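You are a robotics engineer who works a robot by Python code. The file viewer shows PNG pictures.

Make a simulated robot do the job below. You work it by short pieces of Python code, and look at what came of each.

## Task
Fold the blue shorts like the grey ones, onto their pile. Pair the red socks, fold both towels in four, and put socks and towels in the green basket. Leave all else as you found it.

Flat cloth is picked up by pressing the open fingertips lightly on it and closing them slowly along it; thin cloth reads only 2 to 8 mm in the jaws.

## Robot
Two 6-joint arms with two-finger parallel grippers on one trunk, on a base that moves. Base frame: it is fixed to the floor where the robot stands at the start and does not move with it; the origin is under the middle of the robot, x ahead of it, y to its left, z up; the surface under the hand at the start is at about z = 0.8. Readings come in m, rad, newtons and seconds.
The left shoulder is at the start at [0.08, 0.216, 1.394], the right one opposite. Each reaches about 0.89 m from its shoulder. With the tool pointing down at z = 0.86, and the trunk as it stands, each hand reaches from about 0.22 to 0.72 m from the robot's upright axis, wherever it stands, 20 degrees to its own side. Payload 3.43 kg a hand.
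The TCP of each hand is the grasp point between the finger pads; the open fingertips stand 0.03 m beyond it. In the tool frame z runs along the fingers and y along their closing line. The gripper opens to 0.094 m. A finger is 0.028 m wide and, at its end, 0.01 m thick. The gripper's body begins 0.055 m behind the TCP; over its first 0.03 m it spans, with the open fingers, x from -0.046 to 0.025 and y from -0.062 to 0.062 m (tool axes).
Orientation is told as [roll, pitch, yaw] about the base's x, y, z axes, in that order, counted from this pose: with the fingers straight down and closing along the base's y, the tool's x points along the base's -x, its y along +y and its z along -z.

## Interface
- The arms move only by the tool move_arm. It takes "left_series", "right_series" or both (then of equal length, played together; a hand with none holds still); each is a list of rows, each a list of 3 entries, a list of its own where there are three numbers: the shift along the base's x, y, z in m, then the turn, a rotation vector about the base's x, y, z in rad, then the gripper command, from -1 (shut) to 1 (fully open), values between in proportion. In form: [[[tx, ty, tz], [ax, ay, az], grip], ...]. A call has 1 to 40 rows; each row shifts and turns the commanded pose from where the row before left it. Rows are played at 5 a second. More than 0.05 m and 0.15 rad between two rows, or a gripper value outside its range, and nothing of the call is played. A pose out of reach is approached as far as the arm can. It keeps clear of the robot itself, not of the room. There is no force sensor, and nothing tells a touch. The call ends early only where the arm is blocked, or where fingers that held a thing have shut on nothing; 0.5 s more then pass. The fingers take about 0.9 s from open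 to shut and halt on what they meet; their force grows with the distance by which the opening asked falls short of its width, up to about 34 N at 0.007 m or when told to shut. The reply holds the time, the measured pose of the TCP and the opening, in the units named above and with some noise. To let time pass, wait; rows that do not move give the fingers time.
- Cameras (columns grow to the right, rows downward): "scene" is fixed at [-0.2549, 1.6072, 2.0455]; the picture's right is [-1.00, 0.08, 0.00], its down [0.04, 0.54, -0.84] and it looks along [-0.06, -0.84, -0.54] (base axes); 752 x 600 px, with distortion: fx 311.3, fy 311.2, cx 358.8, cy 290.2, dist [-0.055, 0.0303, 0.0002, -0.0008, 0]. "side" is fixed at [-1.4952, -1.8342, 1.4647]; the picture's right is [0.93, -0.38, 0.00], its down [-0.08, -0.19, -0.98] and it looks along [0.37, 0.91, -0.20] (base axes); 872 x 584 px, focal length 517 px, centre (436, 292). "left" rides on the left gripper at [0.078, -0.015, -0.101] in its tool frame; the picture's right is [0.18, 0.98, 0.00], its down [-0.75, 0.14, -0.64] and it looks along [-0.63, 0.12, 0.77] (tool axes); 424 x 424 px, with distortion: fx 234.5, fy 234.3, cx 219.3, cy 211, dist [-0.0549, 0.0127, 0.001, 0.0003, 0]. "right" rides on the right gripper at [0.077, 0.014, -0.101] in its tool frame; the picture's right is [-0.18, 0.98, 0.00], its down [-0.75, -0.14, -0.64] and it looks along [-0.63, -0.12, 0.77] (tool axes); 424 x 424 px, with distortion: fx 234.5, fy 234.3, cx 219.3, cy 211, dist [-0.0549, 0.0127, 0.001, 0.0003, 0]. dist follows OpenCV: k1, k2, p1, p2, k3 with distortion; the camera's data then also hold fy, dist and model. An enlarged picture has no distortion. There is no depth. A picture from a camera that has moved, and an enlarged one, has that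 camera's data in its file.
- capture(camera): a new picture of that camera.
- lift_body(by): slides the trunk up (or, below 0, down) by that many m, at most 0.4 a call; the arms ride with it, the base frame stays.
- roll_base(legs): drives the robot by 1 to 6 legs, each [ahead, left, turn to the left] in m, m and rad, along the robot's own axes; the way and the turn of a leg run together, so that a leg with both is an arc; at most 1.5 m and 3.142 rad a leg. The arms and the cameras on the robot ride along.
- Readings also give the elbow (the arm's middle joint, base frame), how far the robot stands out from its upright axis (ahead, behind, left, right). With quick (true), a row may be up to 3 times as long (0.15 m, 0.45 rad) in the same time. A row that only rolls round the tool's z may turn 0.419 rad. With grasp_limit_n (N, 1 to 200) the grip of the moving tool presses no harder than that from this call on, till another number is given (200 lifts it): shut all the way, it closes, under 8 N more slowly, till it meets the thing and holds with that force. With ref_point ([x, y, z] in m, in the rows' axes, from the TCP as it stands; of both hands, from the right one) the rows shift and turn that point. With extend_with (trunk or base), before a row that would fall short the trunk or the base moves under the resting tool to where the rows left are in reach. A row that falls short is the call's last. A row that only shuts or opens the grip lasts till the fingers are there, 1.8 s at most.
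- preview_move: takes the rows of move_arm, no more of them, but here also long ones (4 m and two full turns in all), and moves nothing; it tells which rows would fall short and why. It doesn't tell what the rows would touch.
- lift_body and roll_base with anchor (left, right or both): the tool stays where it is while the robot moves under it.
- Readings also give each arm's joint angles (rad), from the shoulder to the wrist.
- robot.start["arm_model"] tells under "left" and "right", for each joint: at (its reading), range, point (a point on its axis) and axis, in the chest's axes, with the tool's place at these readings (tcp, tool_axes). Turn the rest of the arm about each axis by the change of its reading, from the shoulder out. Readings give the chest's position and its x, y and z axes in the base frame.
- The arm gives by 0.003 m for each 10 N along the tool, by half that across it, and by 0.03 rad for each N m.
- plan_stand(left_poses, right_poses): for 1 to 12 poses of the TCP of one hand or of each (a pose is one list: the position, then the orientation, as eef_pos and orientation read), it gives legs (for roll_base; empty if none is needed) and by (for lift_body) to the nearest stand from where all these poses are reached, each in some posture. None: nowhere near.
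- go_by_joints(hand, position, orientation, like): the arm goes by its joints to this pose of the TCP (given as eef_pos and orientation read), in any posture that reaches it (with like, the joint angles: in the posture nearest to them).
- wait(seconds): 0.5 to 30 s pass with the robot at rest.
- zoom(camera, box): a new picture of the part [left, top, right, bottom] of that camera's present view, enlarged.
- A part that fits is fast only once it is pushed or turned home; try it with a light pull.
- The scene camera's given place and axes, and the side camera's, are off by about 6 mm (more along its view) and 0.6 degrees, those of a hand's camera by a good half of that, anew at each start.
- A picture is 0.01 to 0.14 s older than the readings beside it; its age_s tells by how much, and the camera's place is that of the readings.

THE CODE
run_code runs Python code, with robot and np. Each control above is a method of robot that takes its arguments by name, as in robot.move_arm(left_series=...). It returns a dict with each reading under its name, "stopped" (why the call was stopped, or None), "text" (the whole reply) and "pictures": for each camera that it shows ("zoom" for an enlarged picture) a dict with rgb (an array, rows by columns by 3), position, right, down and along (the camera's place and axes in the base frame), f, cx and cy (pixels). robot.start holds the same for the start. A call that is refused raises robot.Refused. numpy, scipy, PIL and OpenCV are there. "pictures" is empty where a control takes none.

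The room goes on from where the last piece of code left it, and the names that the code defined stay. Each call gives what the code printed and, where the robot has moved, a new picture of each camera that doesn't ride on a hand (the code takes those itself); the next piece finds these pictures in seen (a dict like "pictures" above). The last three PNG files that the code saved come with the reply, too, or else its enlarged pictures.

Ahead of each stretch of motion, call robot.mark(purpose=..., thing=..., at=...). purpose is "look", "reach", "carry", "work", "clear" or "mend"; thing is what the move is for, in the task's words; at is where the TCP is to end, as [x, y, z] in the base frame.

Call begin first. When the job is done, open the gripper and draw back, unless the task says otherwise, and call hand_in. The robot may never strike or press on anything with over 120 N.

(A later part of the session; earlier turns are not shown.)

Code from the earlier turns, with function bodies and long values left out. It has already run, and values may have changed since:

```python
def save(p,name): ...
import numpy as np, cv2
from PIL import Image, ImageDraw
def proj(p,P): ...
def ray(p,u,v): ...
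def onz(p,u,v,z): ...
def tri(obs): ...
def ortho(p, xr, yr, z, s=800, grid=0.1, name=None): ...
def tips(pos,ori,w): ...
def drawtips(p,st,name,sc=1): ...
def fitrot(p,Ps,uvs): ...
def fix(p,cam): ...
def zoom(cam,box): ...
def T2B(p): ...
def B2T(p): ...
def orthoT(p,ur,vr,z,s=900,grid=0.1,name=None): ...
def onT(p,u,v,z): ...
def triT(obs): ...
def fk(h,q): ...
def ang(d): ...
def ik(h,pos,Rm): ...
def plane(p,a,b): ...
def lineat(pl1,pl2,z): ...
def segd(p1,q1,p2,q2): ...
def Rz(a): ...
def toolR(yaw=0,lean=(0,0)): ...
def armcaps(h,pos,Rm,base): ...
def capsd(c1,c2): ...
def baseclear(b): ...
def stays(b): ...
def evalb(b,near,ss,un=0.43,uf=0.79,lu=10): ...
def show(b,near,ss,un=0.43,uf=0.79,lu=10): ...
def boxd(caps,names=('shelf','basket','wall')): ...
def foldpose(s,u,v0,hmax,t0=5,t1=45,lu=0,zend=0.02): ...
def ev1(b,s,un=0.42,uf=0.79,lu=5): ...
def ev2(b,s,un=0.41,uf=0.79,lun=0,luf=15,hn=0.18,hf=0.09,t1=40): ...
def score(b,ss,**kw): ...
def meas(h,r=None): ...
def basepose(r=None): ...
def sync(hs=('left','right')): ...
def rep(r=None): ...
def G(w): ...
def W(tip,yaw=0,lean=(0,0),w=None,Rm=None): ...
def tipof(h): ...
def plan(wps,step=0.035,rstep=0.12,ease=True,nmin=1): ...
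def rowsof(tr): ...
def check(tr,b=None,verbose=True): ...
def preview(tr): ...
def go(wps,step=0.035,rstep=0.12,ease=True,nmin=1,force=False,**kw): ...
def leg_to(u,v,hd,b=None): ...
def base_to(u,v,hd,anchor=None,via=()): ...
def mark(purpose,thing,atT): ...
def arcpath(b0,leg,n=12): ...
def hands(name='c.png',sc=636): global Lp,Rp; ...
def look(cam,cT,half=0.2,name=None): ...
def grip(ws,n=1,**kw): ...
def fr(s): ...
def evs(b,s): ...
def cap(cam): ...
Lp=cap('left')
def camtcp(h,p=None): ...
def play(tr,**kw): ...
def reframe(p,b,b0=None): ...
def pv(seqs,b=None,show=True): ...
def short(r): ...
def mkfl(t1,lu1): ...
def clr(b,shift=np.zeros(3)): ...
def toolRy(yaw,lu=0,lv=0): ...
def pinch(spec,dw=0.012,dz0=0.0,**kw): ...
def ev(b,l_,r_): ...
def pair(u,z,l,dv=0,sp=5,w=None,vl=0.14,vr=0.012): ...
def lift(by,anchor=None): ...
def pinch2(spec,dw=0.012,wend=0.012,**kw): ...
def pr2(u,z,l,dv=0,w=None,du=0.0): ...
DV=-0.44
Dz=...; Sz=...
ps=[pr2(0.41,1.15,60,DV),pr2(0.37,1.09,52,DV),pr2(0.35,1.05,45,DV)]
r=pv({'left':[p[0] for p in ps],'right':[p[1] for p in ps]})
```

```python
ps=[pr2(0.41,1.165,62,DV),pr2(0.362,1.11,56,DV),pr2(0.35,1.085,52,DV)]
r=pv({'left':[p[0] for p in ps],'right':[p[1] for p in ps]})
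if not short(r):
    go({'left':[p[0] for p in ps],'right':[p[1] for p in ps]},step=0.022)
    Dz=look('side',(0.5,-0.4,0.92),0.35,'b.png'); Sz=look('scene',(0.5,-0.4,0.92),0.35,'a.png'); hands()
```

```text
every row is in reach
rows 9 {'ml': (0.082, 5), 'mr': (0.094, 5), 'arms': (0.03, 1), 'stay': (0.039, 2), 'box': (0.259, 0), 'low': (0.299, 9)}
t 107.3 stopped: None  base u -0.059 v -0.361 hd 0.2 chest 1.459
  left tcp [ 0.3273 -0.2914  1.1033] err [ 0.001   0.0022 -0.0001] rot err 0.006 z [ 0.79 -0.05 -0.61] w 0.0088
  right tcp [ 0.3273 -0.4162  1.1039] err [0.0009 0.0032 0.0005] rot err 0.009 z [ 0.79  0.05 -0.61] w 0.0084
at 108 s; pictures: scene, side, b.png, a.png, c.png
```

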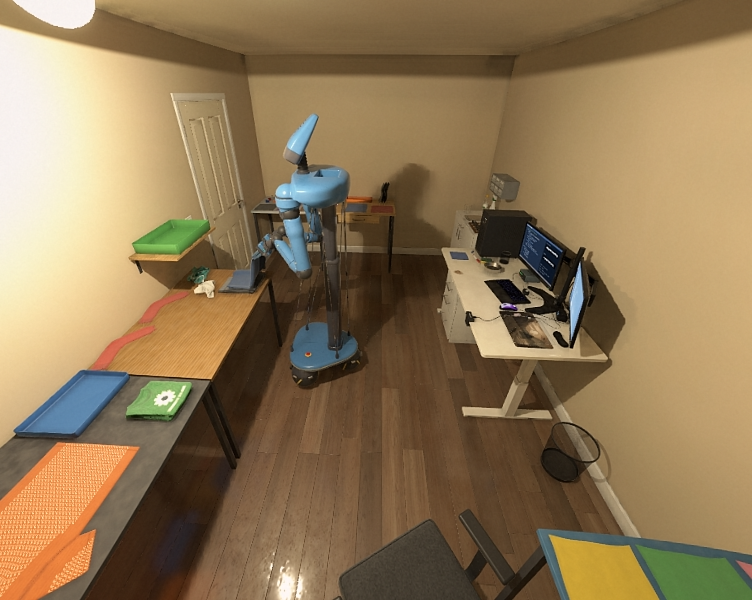

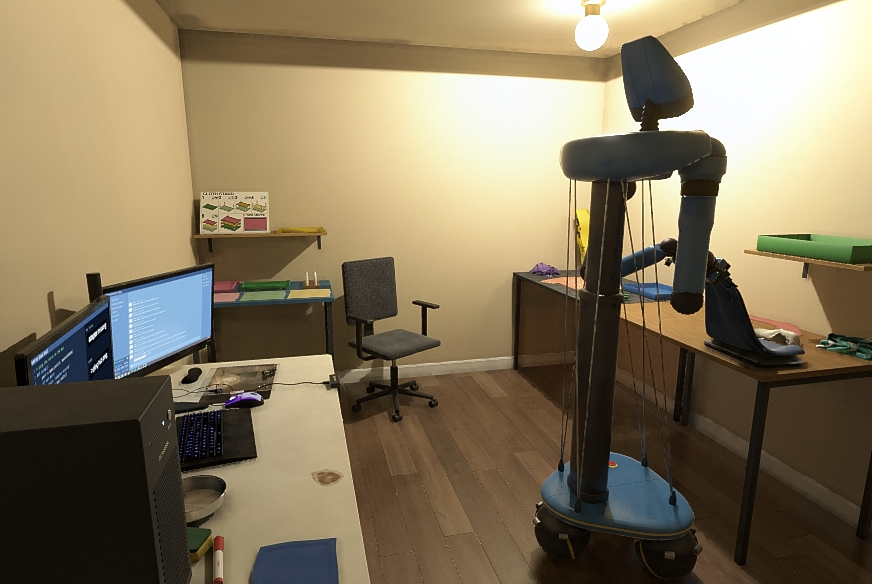

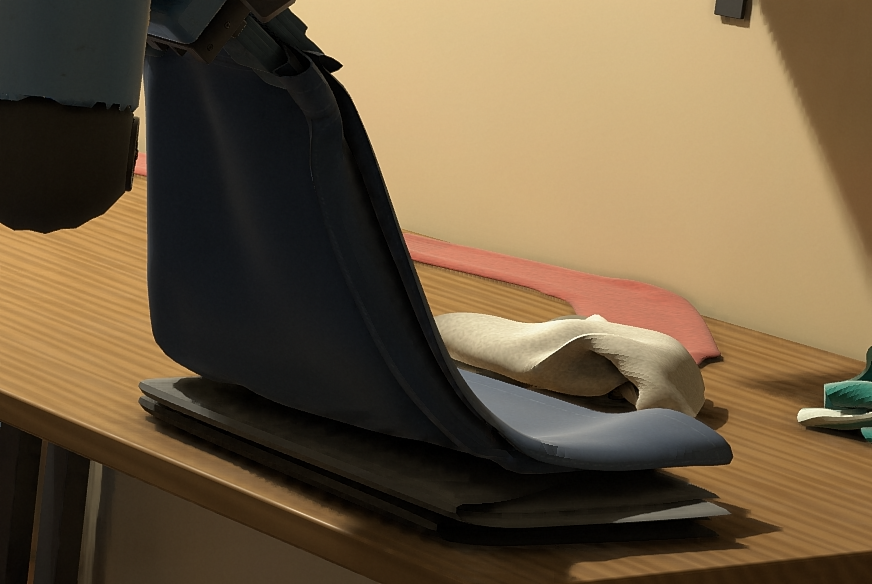

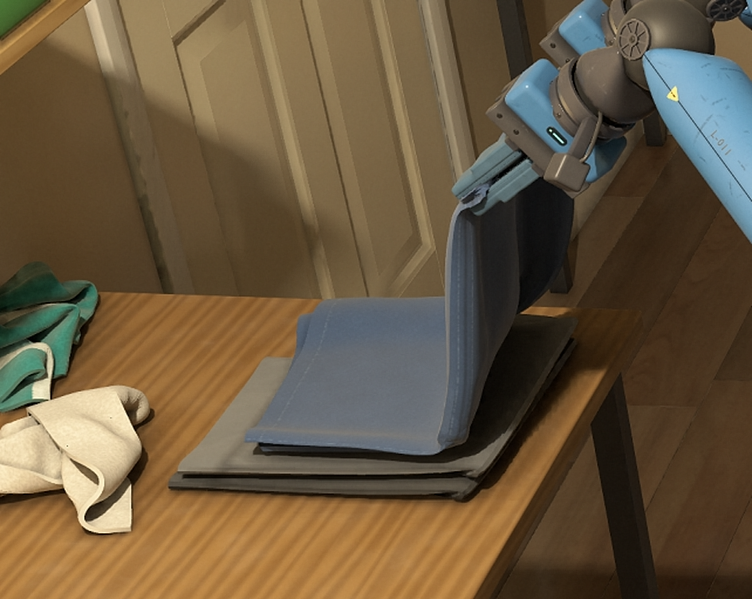

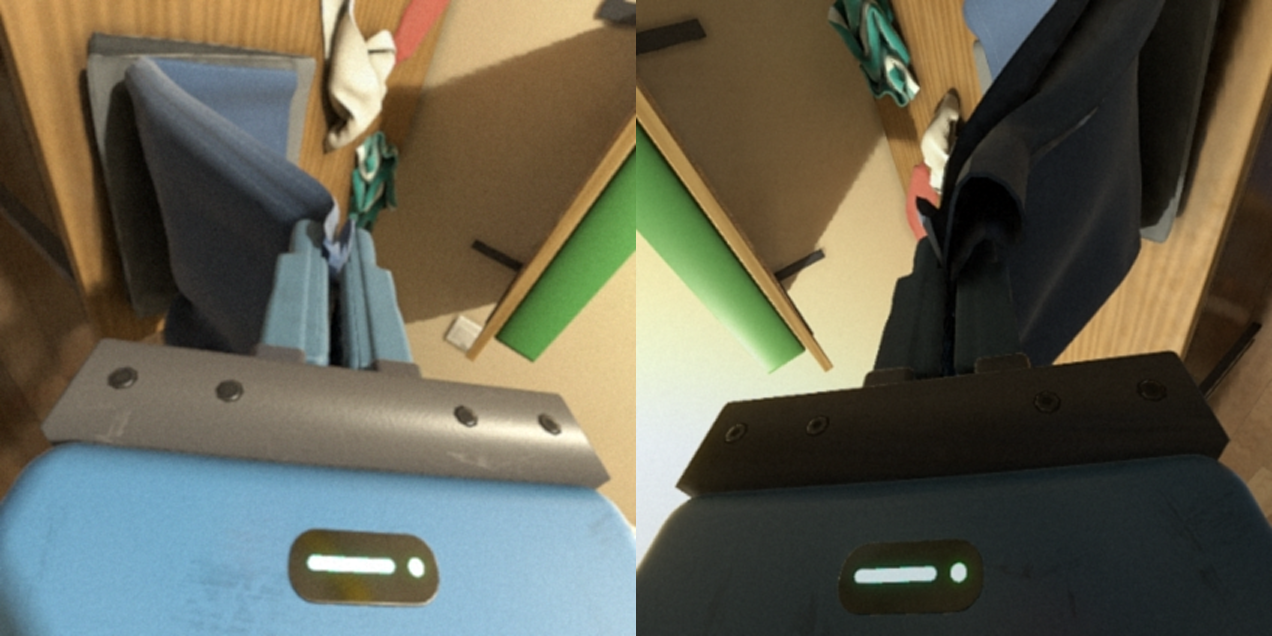

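```python
print('hem inner',onT(Sz,247,438,0.842),'crotch',onT(Sz,445,450,0.85))
ps=[pr2(0.40,1.068,43,DV),pr2(0.48,1.04,30,DV),pr2(0.55,0.98,19,DV),pr2(0.588,0.92,11,DV),pr2(0.598,0.875,7,DV)]
for p in ps: print(ev(basepose(),*p))
r=pv({'left':[p[0] for p in ps],'right':[p[1] for p in ps]})
if not short(r):
    go({'left':[p[0] for p in ps],'right':[p[1] for p in ps]},step=0.025)
    Dz=look('side',(0.5,-0.4,0.88),0.3,'b.png'); Sz=look('scene',(0.5,-0.4,0.88),0.3,'a.png'); hands()
```

```text
hem inner [ 0.5913 -0.2887  0.842 ] crotch [ 0.4072 -0.2679  0.85  ]
[0.24  0.249 0.032 0.143 0.046 0.338 0.338 0.285]
[0.379 0.378 0.033 0.136 0.07  0.242 0.242 0.276]
[0.435 0.436 0.034 0.175 0.083 0.159 0.159 0.231]
[0.49  0.484 0.034 0.199 0.084 0.141 0.141 0.181]
[0.142 0.137 0.034 0.204 0.084 0.129 0.129 0.14 ]
every row is in reach
rows 16 {'ml': (0.122, 0), 'mr': (0.134, 0), 'arms': (0.031, 0), 'stay': (0.04, 4), 'box': (0.129, 16), 'low': (0.14, 16)}
t 111.5 stopped: None  base u -0.059 v -0.361 hd 0.2 chest 1.459
  left tcp [ 0.5962 -0.2903  0.9043] err [ 0.0018  0.0032 -0.0004] rot err 0.006 z [ 0.12 -0.06 -0.99] w 0.0084
  right tcp [ 0.5966 -0.4157  0.9045] err [ 0.0022  0.0039 -0.0002] rot err 0.004 z [ 0.12  0.06 -0.99] w 0.0080
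at 112 s; pictures: scene, side, b.png, a.png, c.png
```

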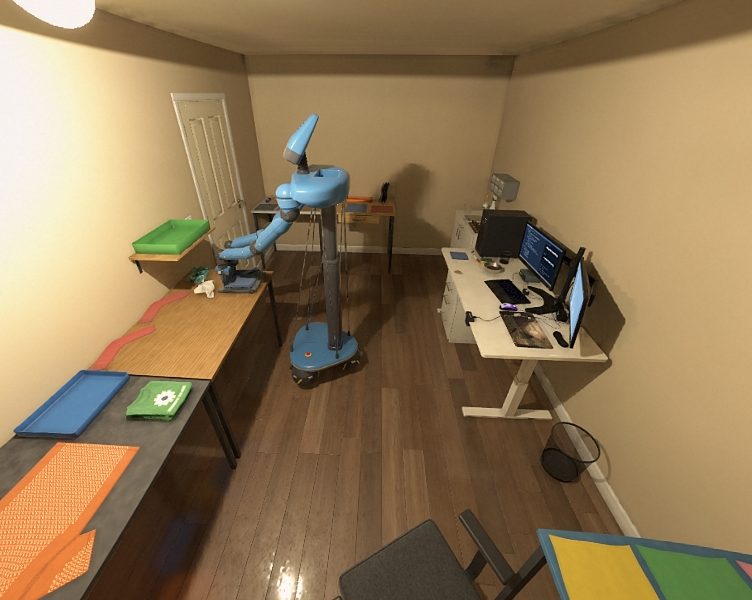

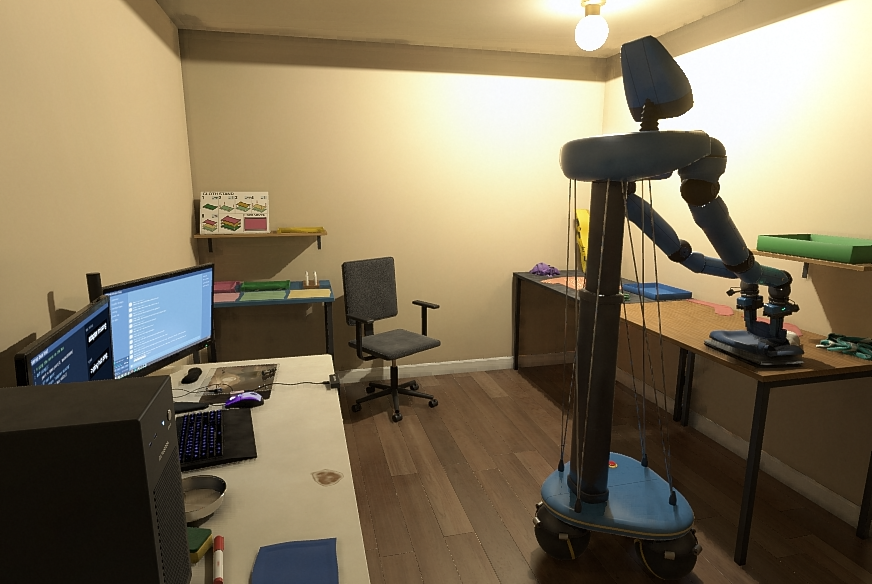

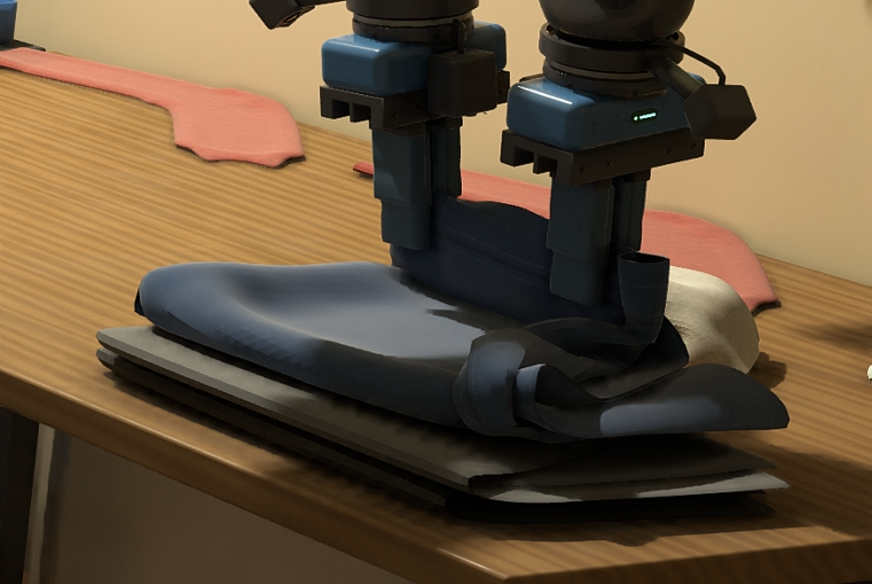

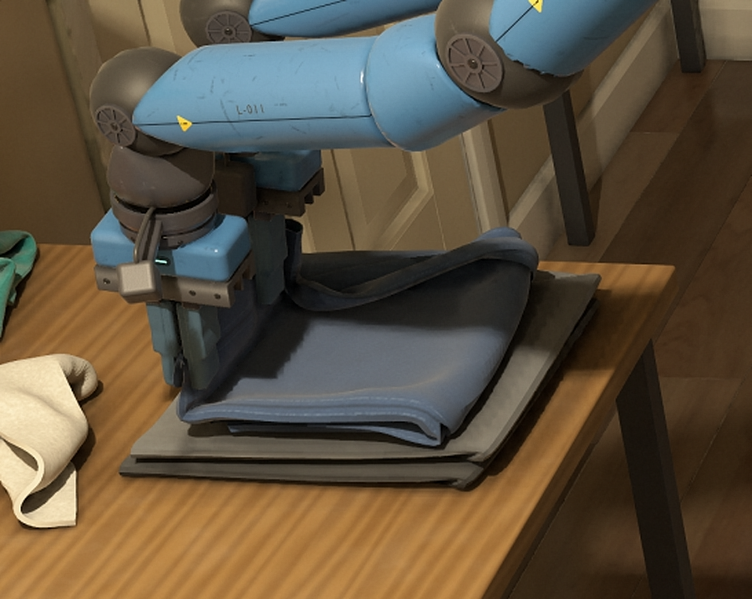

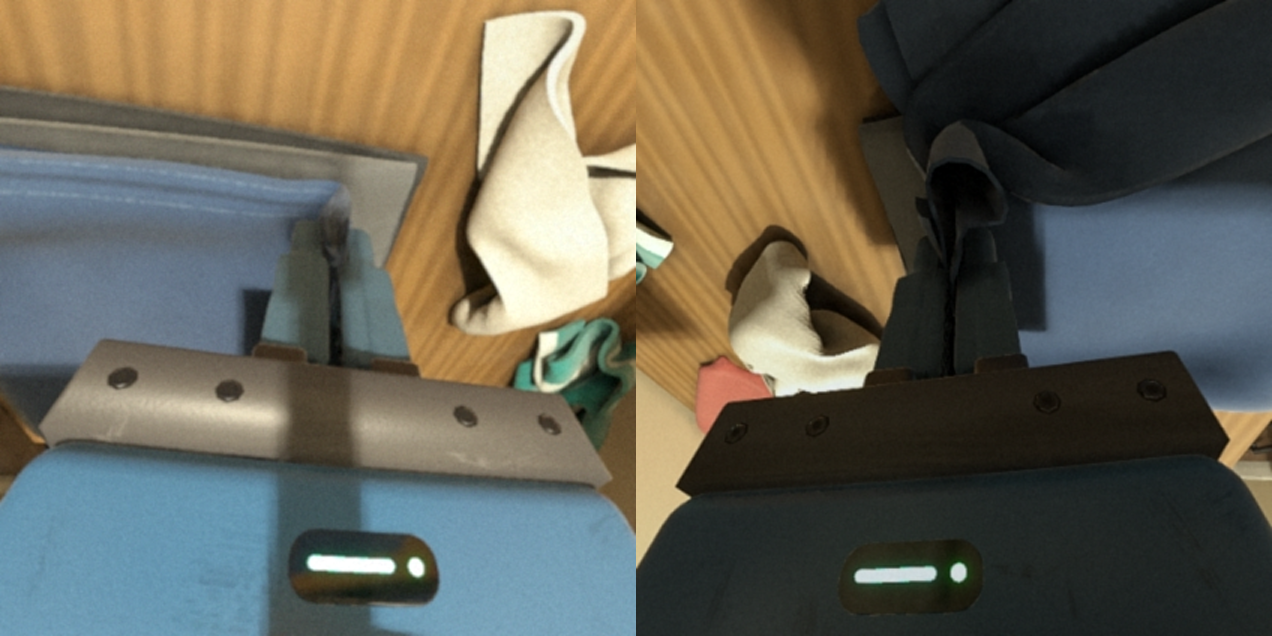

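```python
look('side',(0.5,-0.52,0.86),0.15,'b.png'); look('scene',(0.5,-0.48,0.87),0.2,'a.png')
z=zoom('right',[110,0,424,260]); im=np.clip((z['rgb']/255.)**0.5*300,0,255).astype(np.uint8); Image.fromarray(cv2.resize(im,(848,848))).save('c.png')
for n in ('a.png','b.png'):
    im=np.array(Image.open(n)); Image.fromarray(np.clip((im/255.)**0.6*280,0,255).astype(np.uint8)).save(n)
```

```text
at 112 s; pictures: c.png, a.png, b.png
```

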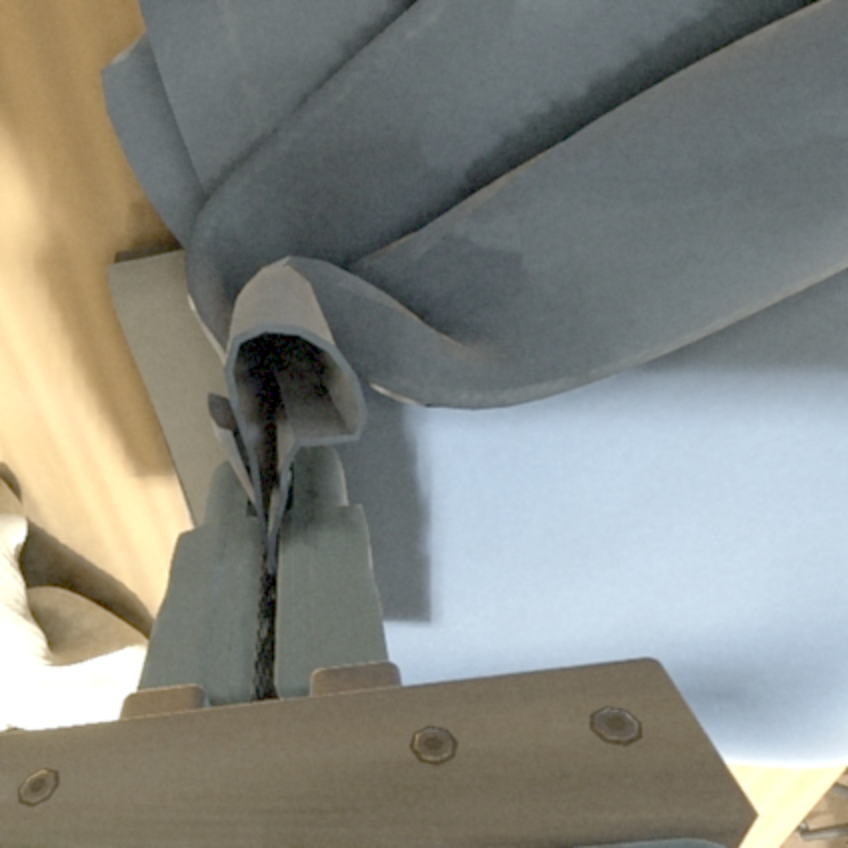

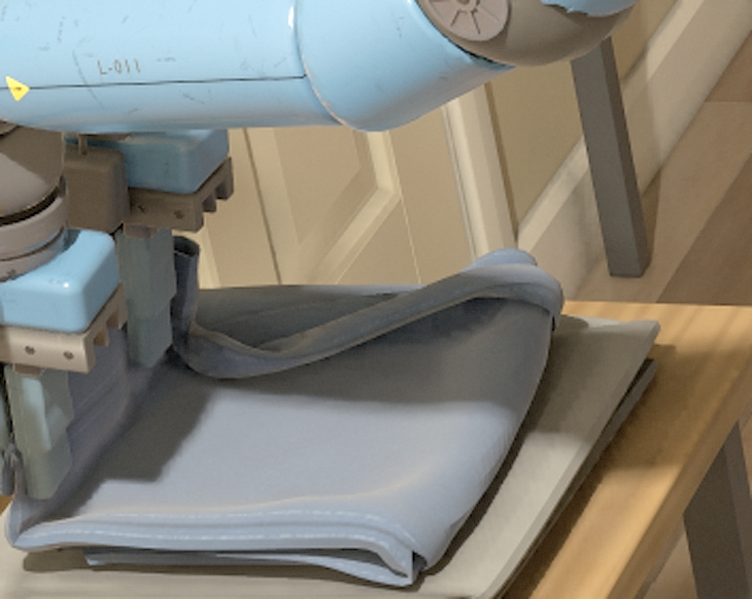

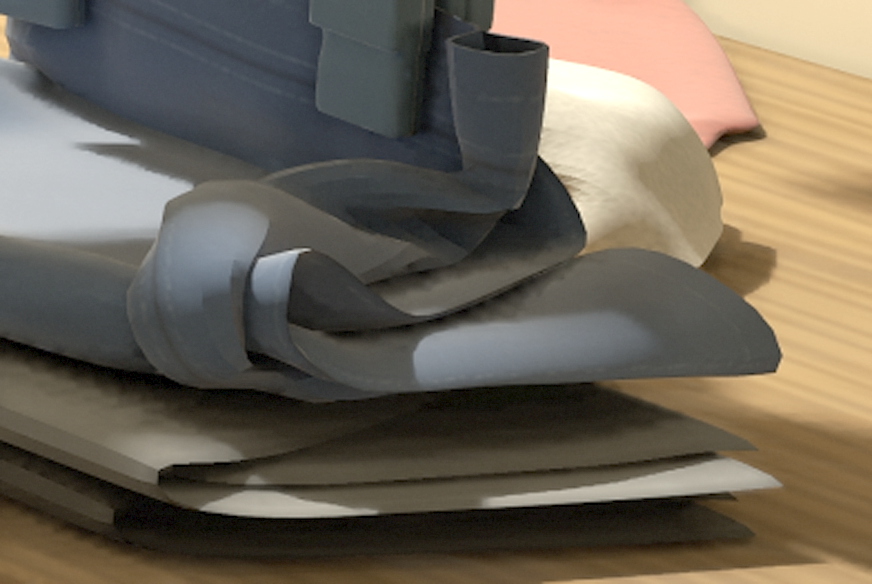

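```python
ps=[pr2(0.592,0.858,8,DV,0.0),pr2(0.597,0.86,12,DV,0.04),pr2(0.63,0.862,23,DV,0.045),pr2(0.672,0.864,32,DV,0.045)]
for p in ps: print(ev(basepose(),*p))
r=pv({'left':[p[0] for p in ps],'right':[p[1] for p in ps]})
mark('clear','blue shorts',(0.66,-0.36,0.89))
def bright(n,g=0.65):
    im=np.array(Image.open(n)); Image.fromarray(np.clip((im/255.)**g*275,0,255).astype(np.uint8)).save(n)
if not short(r):
    go({'left':[p[0] for p in ps],'right':[p[1] for p in ps]},step=0.015,rstep=0.08)
    Dz=look('side',(0.52,-0.42,0.87),0.25,'b.png'); Sz=look('scene',(0.52,-0.42,0.87),0.27,'a.png'); hands(); [bright(n) for n in ('a.png','b.png','c.png')]
```

```text
[0.132 0.126 0.034 0.204 0.084 0.144 0.144 0.122]
[0.2   0.194 0.034 0.202 0.084 0.155 0.155 0.12 ]
[0.21  0.204 0.033 0.201 0.084 0.168 0.168 0.108]
[0.081 0.075 0.033 0.203 0.084 0.16  0.16  0.096]
every row is in reach
rows 10 {'ml': (0.081, 10), 'mr': (0.075, 10), 'arms': (0.033, 10), 'stay': (0.084, 10), 'box': (0.129, 0), 'low': (0.096, 10)}
t 114.3 stopped: None  base u -0.059 v -0.361 hd 0.2 chest 1.459
  left tcp [ 0.6563 -0.2913  0.8894] err [ 0.0002  0.0022 -0.    ] rot err 0.003 z [ 0.53 -0.05 -0.85] w 0.0448
  right tcp [ 0.656  -0.4162  0.89  ] err [-0.0002  0.0032  0.0006] rot err 0.004 z [ 0.53  0.05 -0.85] w 0.0452
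at 114 s; pictures: scene, side, a.png, b.png, c.png
```

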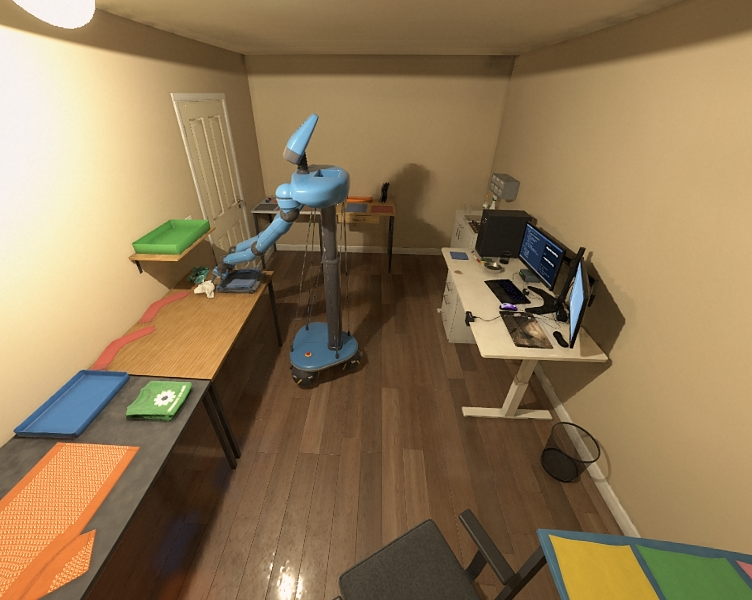

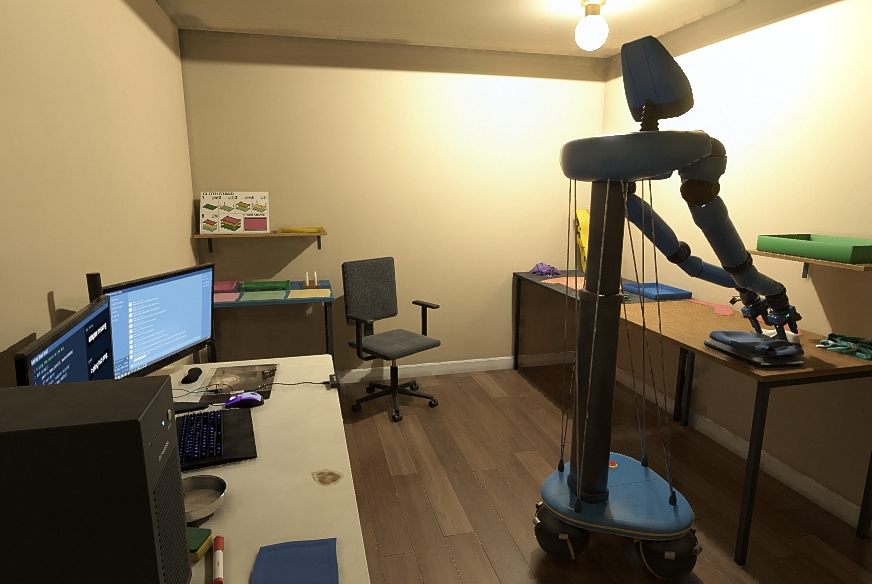

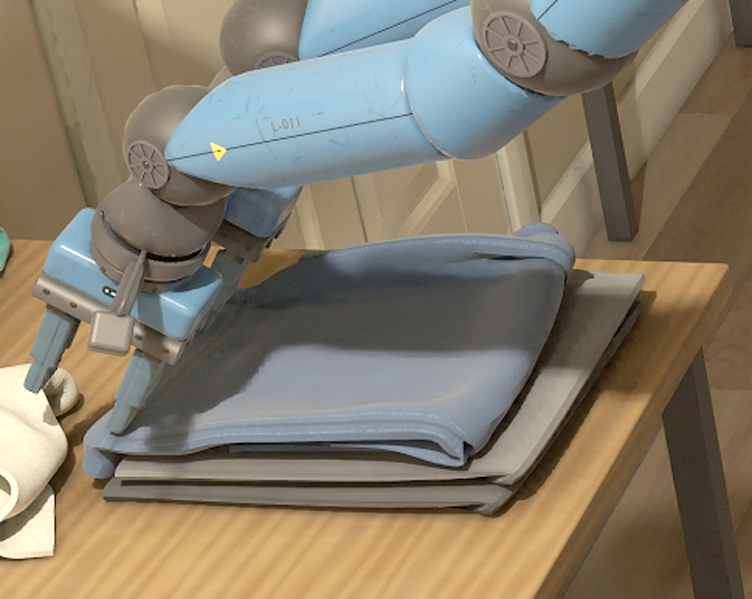

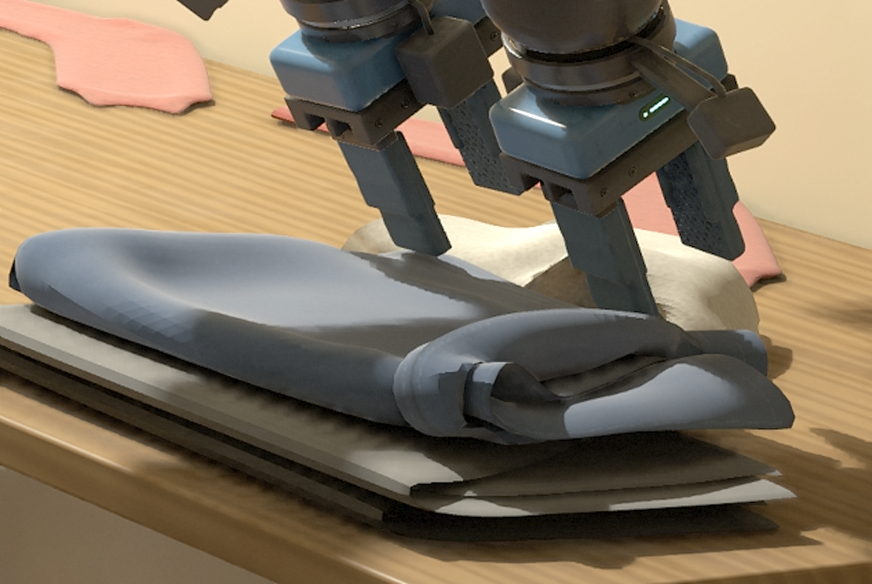

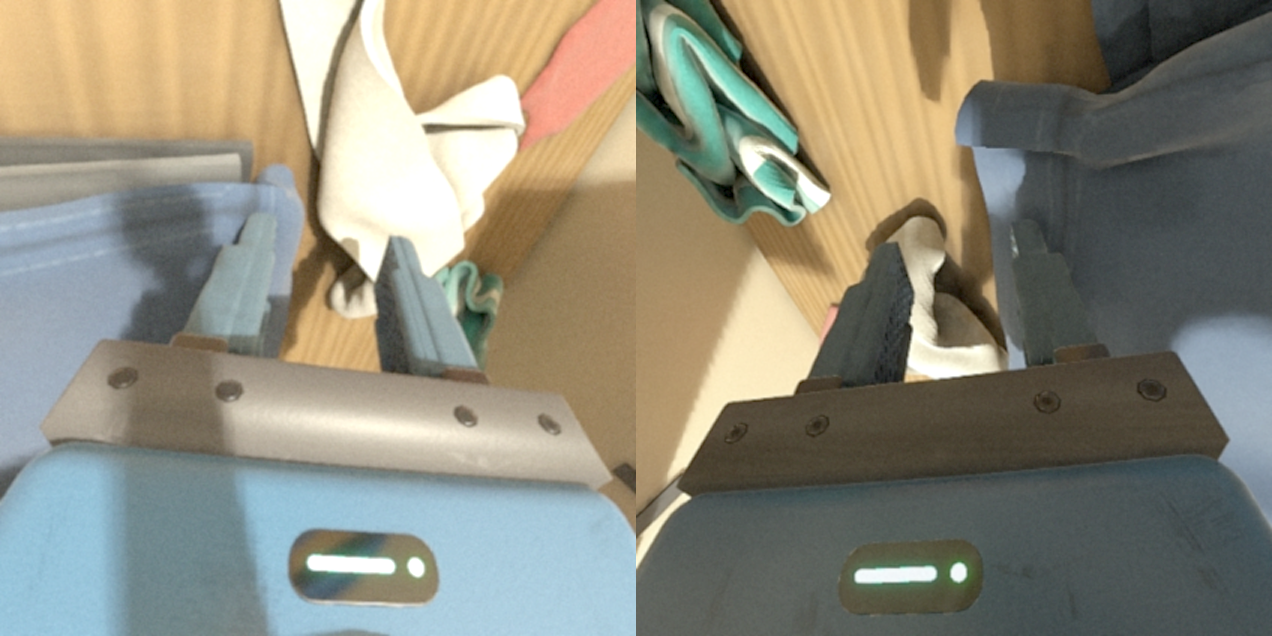

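```python
mark('mend','blue shorts',(0.46,-0.49,0.9))
Lw=[W((0.64,-0.295,0.90),-90,(25,-3),0.04),W((0.51,-0.32,0.905),-90,(5,-8),0.03)]
Rw=[W((0.64,-0.43,0.90),90,(25,3),0.045),W((0.47,-0.50,0.93),90,(5,5),0.05)]
go({'left':Lw,'right':Rw},step=0.04)
Dz=look('side',(0.52,-0.45,0.87),0.22,'b.png'); Sz=look('scene',(0.52,-0.42,0.87),0.27,'a.png'); hands(); [bright(n) for n in ('a.png','b.png','c.png')]
```

```text
rows 7 {'ml': (0.081, 0), 'mr': (0.075, 0), 'arms': (0.033, 0), 'stay': (0.083, 7), 'box': (0.139, 2), 'low': (0.096, 0)}
t 116.2 stopped: None  base u -0.059 v -0.361 hd 0.2 chest 1.459
  left tcp [ 0.5076 -0.3134  0.9339] err [ 0.0002  0.0025 -0.0007] rot err 0.007 z [ 0.09 -0.14 -0.99] w 0.0300
  right tcp [ 0.4675 -0.4993  0.9597] err [ 0.0001  0.0033 -0.0001] rot err 0.004 z [ 0.09  0.09 -0.99] w 0.0484
at 116 s; pictures: scene, side, a.png, b.png, c.png
```

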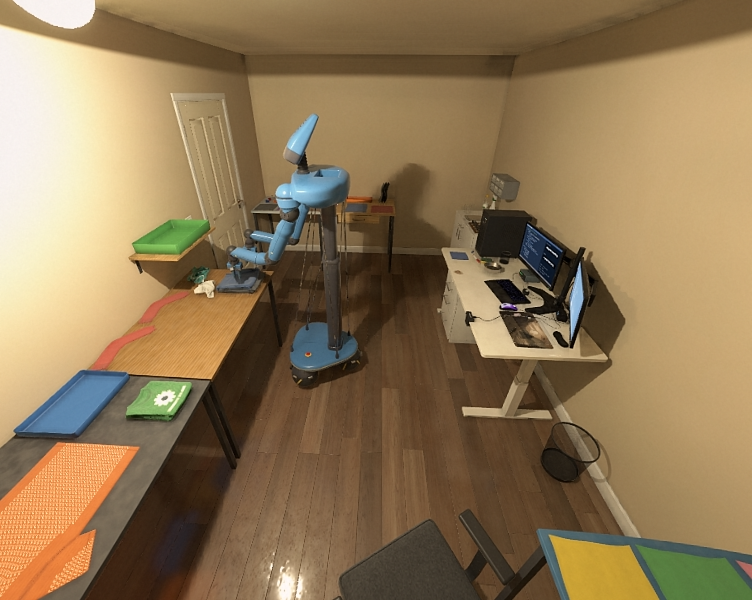

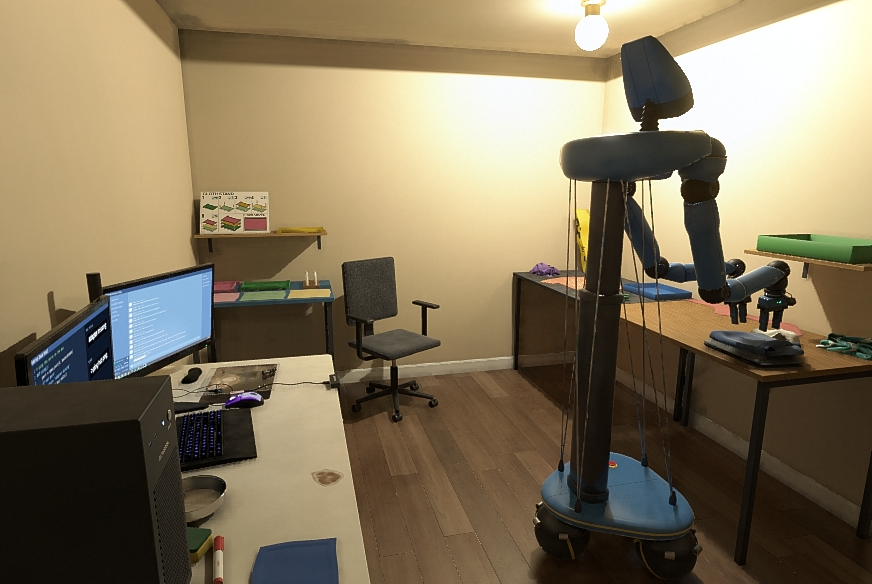

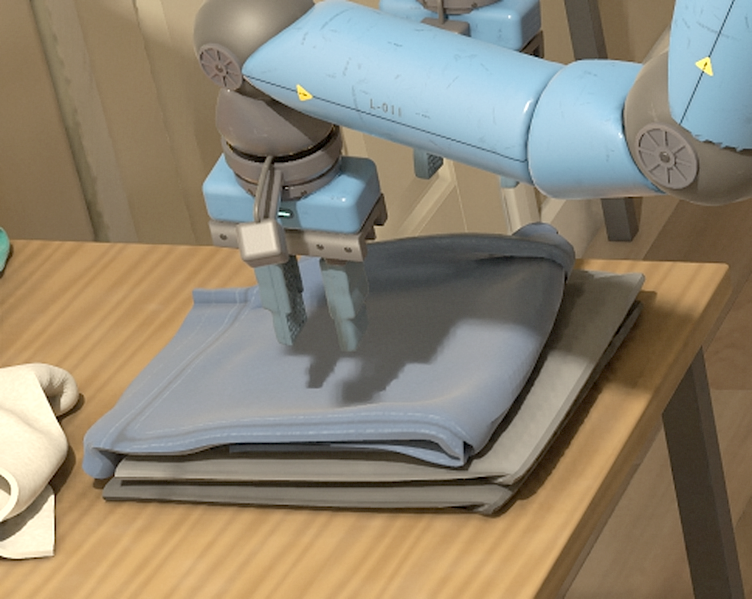

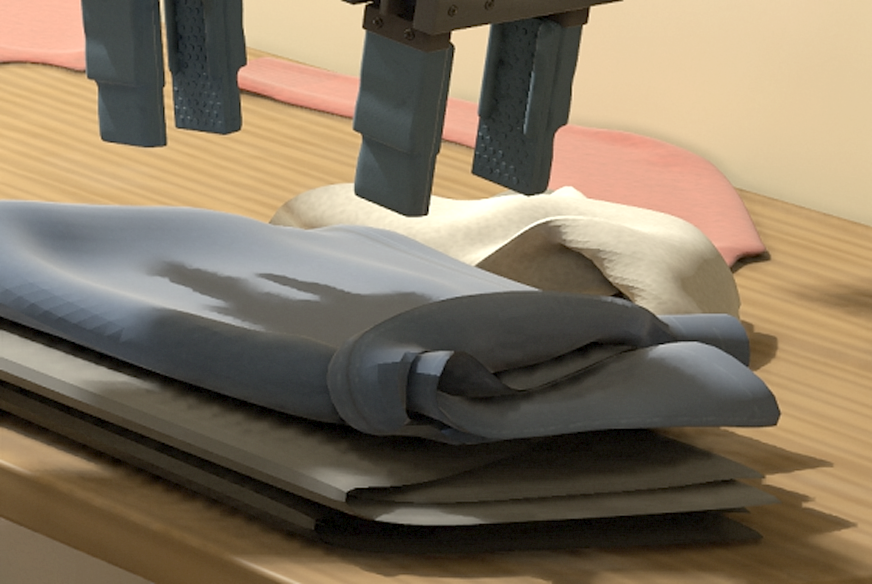

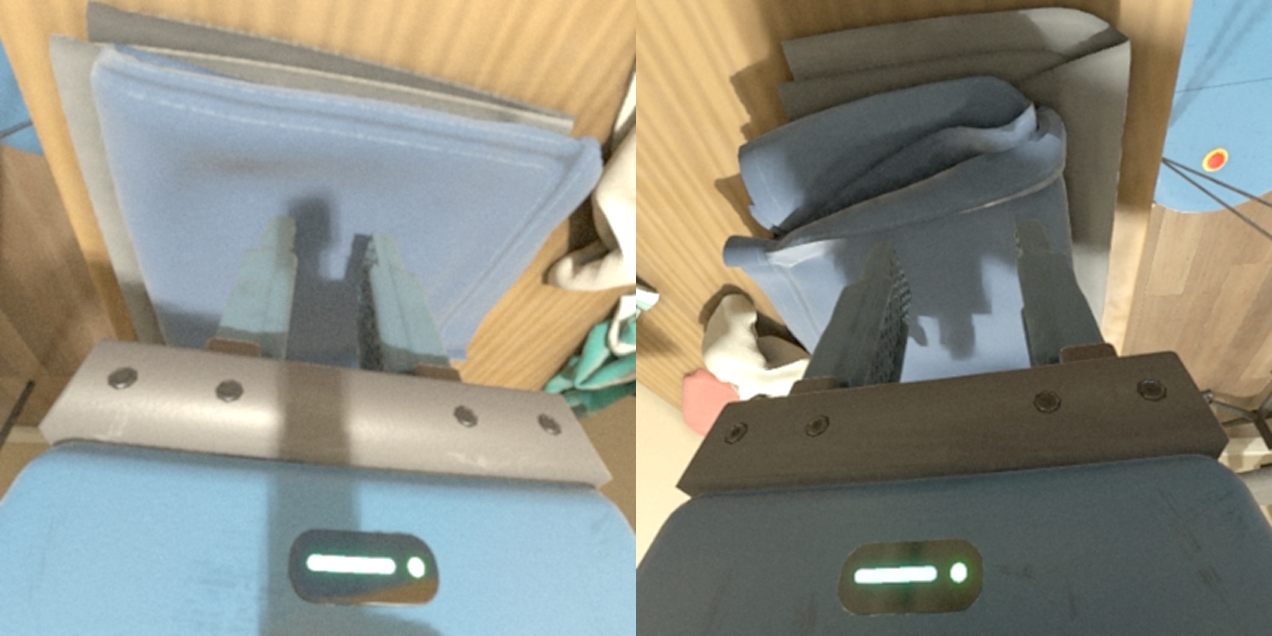

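```python
Rz_=zoom('right',[40,0,340,250]); 
im=np.clip((Rz_['rgb']/255.)**0.55*290,0,255).astype(np.uint8); Image.fromarray(cv2.resize(im,(848,848),interpolation=cv2.INTER_CUBIC)).save('c.png')
a,_=orthoT(Rp,(0.33,0.72),(-0.65,-0.25),0.865,s=1600,grid=0.025)
b,_=orthoT(Sz,(0.33,0.72),(-0.65,-0.25),0.865,s=1600,grid=0.025)
Image.fromarray(np.hstack([a,b])).save('a.png'); bright('a.png')
def epi(p1,uv1,p2,zs):
    for z in zs:
        P=onz(p1,*uv1,z); print(z,B2T(P),proj(p2,P).round(0))
k=424/636
for uv in (((960-636)*k,211*k),((1050-636)*k,178*k),((1040-636)*k,115*k),((742-636)*k,150*k),((752-636)*k,210*k)):
    print(uv); epi(Rp,uv,Dz,(0.84,0.86,0.88,0.90))
```

```text
(216.0, 140.66666666666666)
0.84 [ 0.4814 -0.4725  0.84  ] [398. 383.]
0.86 [ 0.4777 -0.4832  0.86  ] [419. 345.]
0.88 [ 0.4739 -0.4939  0.88  ] [440. 307.]
0.9 [ 0.4702 -0.5046  0.9   ] [462. 268.]
(276.0, 118.66666666666666)
0.84 [ 0.4225 -0.4866  0.84  ] [311. 404.]
0.86 [ 0.4244 -0.496   0.86  ] [340. 364.]
0.88 [ 0.4262 -0.5053  0.88  ] [369. 324.]
0.9 [ 0.4281 -0.5147  0.9   ] [399. 283.]
(269.3333333333333, 76.66666666666666)
0.84 [ 0.427  -0.5233  0.84  ] [396. 431.]
0.86 [ 0.4285 -0.5292  0.86  ] [418. 388.]
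0.88 [ 0.4299 -0.5351  0.88  ] [440. 344.]
0.9 [ 0.4313 -0.5409  0.9   ] [462. 300.]
(70.66666666666666, 100.0)
0.84 [ 0.6077 -0.5353  0.84  ] [777. 405.]
0.86 [ 0.5921 -0.54    0.86  ] [764. 365.]
0.88 [ 0.5764 -0.5448  0.88  ] [751. 324.]
0.9 [ 0.5607 -0.5495  0.9   ] [739. 283.]
(77.33333333333333, 140.0)
0.84 [ 0.6268 -0.4964  0.84  ] [727. 373.]
0.86 [ 0.6094 -0.5049  0.86  ] [719. 336.]
0.88 [ 0.5919 -0.5133  0.88  ] [711. 299.]
0.9 [ 0.5744 -0.5217  0.9   ] [703. 261.]
at 116 s; pictures: c.png, a.png
```

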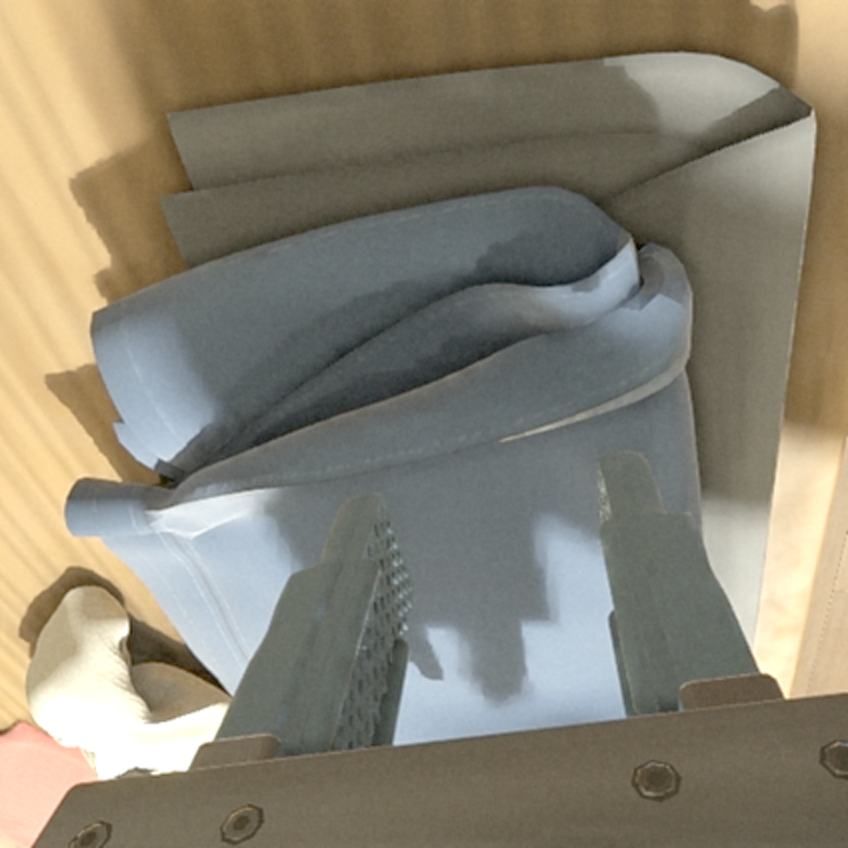

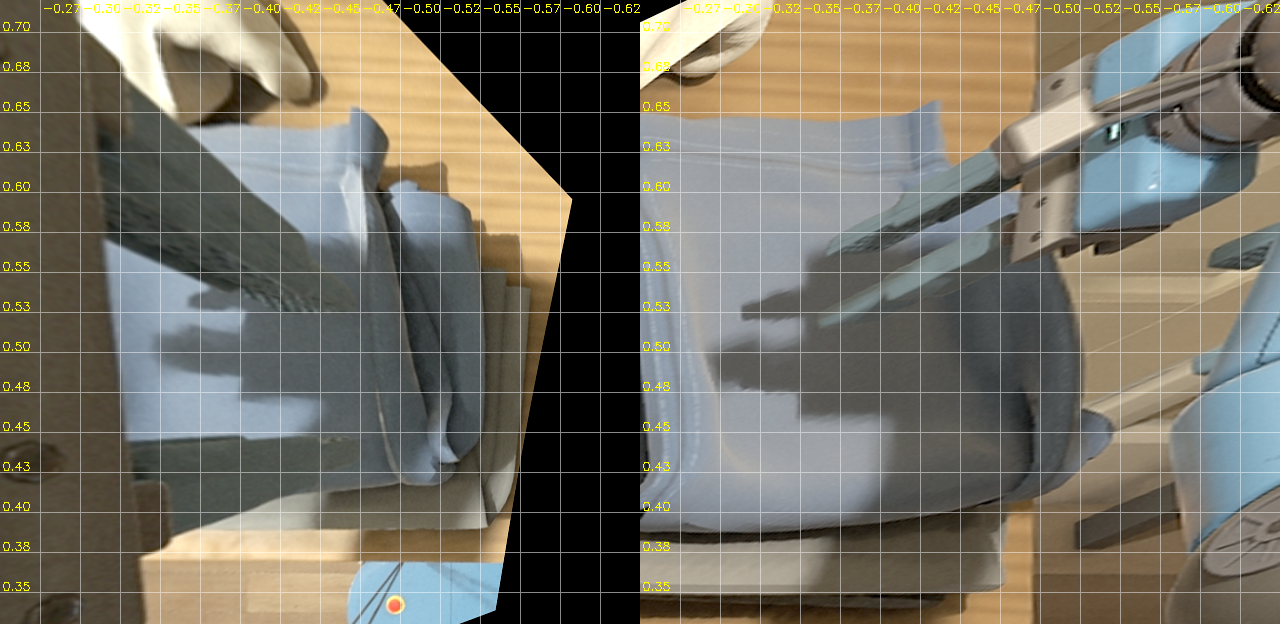

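```python
mark('mend','blue shorts',(0.63,-0.36,0.87))
base_to(0.035,-0.361,0)
l0=W((0.625,-0.30,0.895),-90,(0,-3),0.07); r0=W((0.625,-0.423,0.895),90,(0,3),0.07)
go({'left':[l0],'right':[r0]},step=0.035)
hands(); bright('c.png',0.8)
b,_=orthoT(Lp,(0.5,0.75),(-0.55,-0.2),0.838,s=1800,grid=0.02); c,_=orthoT(Rp,(0.5,0.75),(-0.55,-0.2),0.838,s=1800,grid=0.02)
Image.fromarray(np.hstack([b,c])).save('a.png'); bright('a.png',0.8)
Sz=look('scene',(0.62,-0.36,0.85),0.2,'b.png')
```

```text
t 117.6 stopped: None  base u 0.033 v -0.356 hd -0.2 chest 1.459
  left tcp [ 0.604  -0.3167  0.932 ] err [0. 0. 0.] rot err 0.000 z [ 0.08 -0.14 -0.99] w 0.0300
  right tcp [ 0.5627 -0.5028  0.958 ] err [0. 0. 0.] rot err 0.000 z [ 0.09  0.09 -0.99] w 0.0484
rows 5 {'ml': (0.442, 4), 'mr': (0.271, 0), 'arms': (0.035, 5), 'stay': (0.083, 0), 'box': (0.07, 5), 'low': (0.165, 5)}
t 119.1 stopped: None  base u 0.037 v -0.361 hd -0.5 chest 1.459
  left tcp [ 0.6221 -0.2987  0.9274] err [-0.0029 -0.0003  0.0024] rot err 0.007 z [ 0.01 -0.05 -1.  ] w 0.0696
  right tcp [ 0.6215 -0.425   0.9268] err [-0.0035 -0.0004  0.0018] rot err 0.005 z [ 0.01  0.05 -1.  ] w 0.0704
at 119 s; pictures: scene, side, c.png, a.png, b.png
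```

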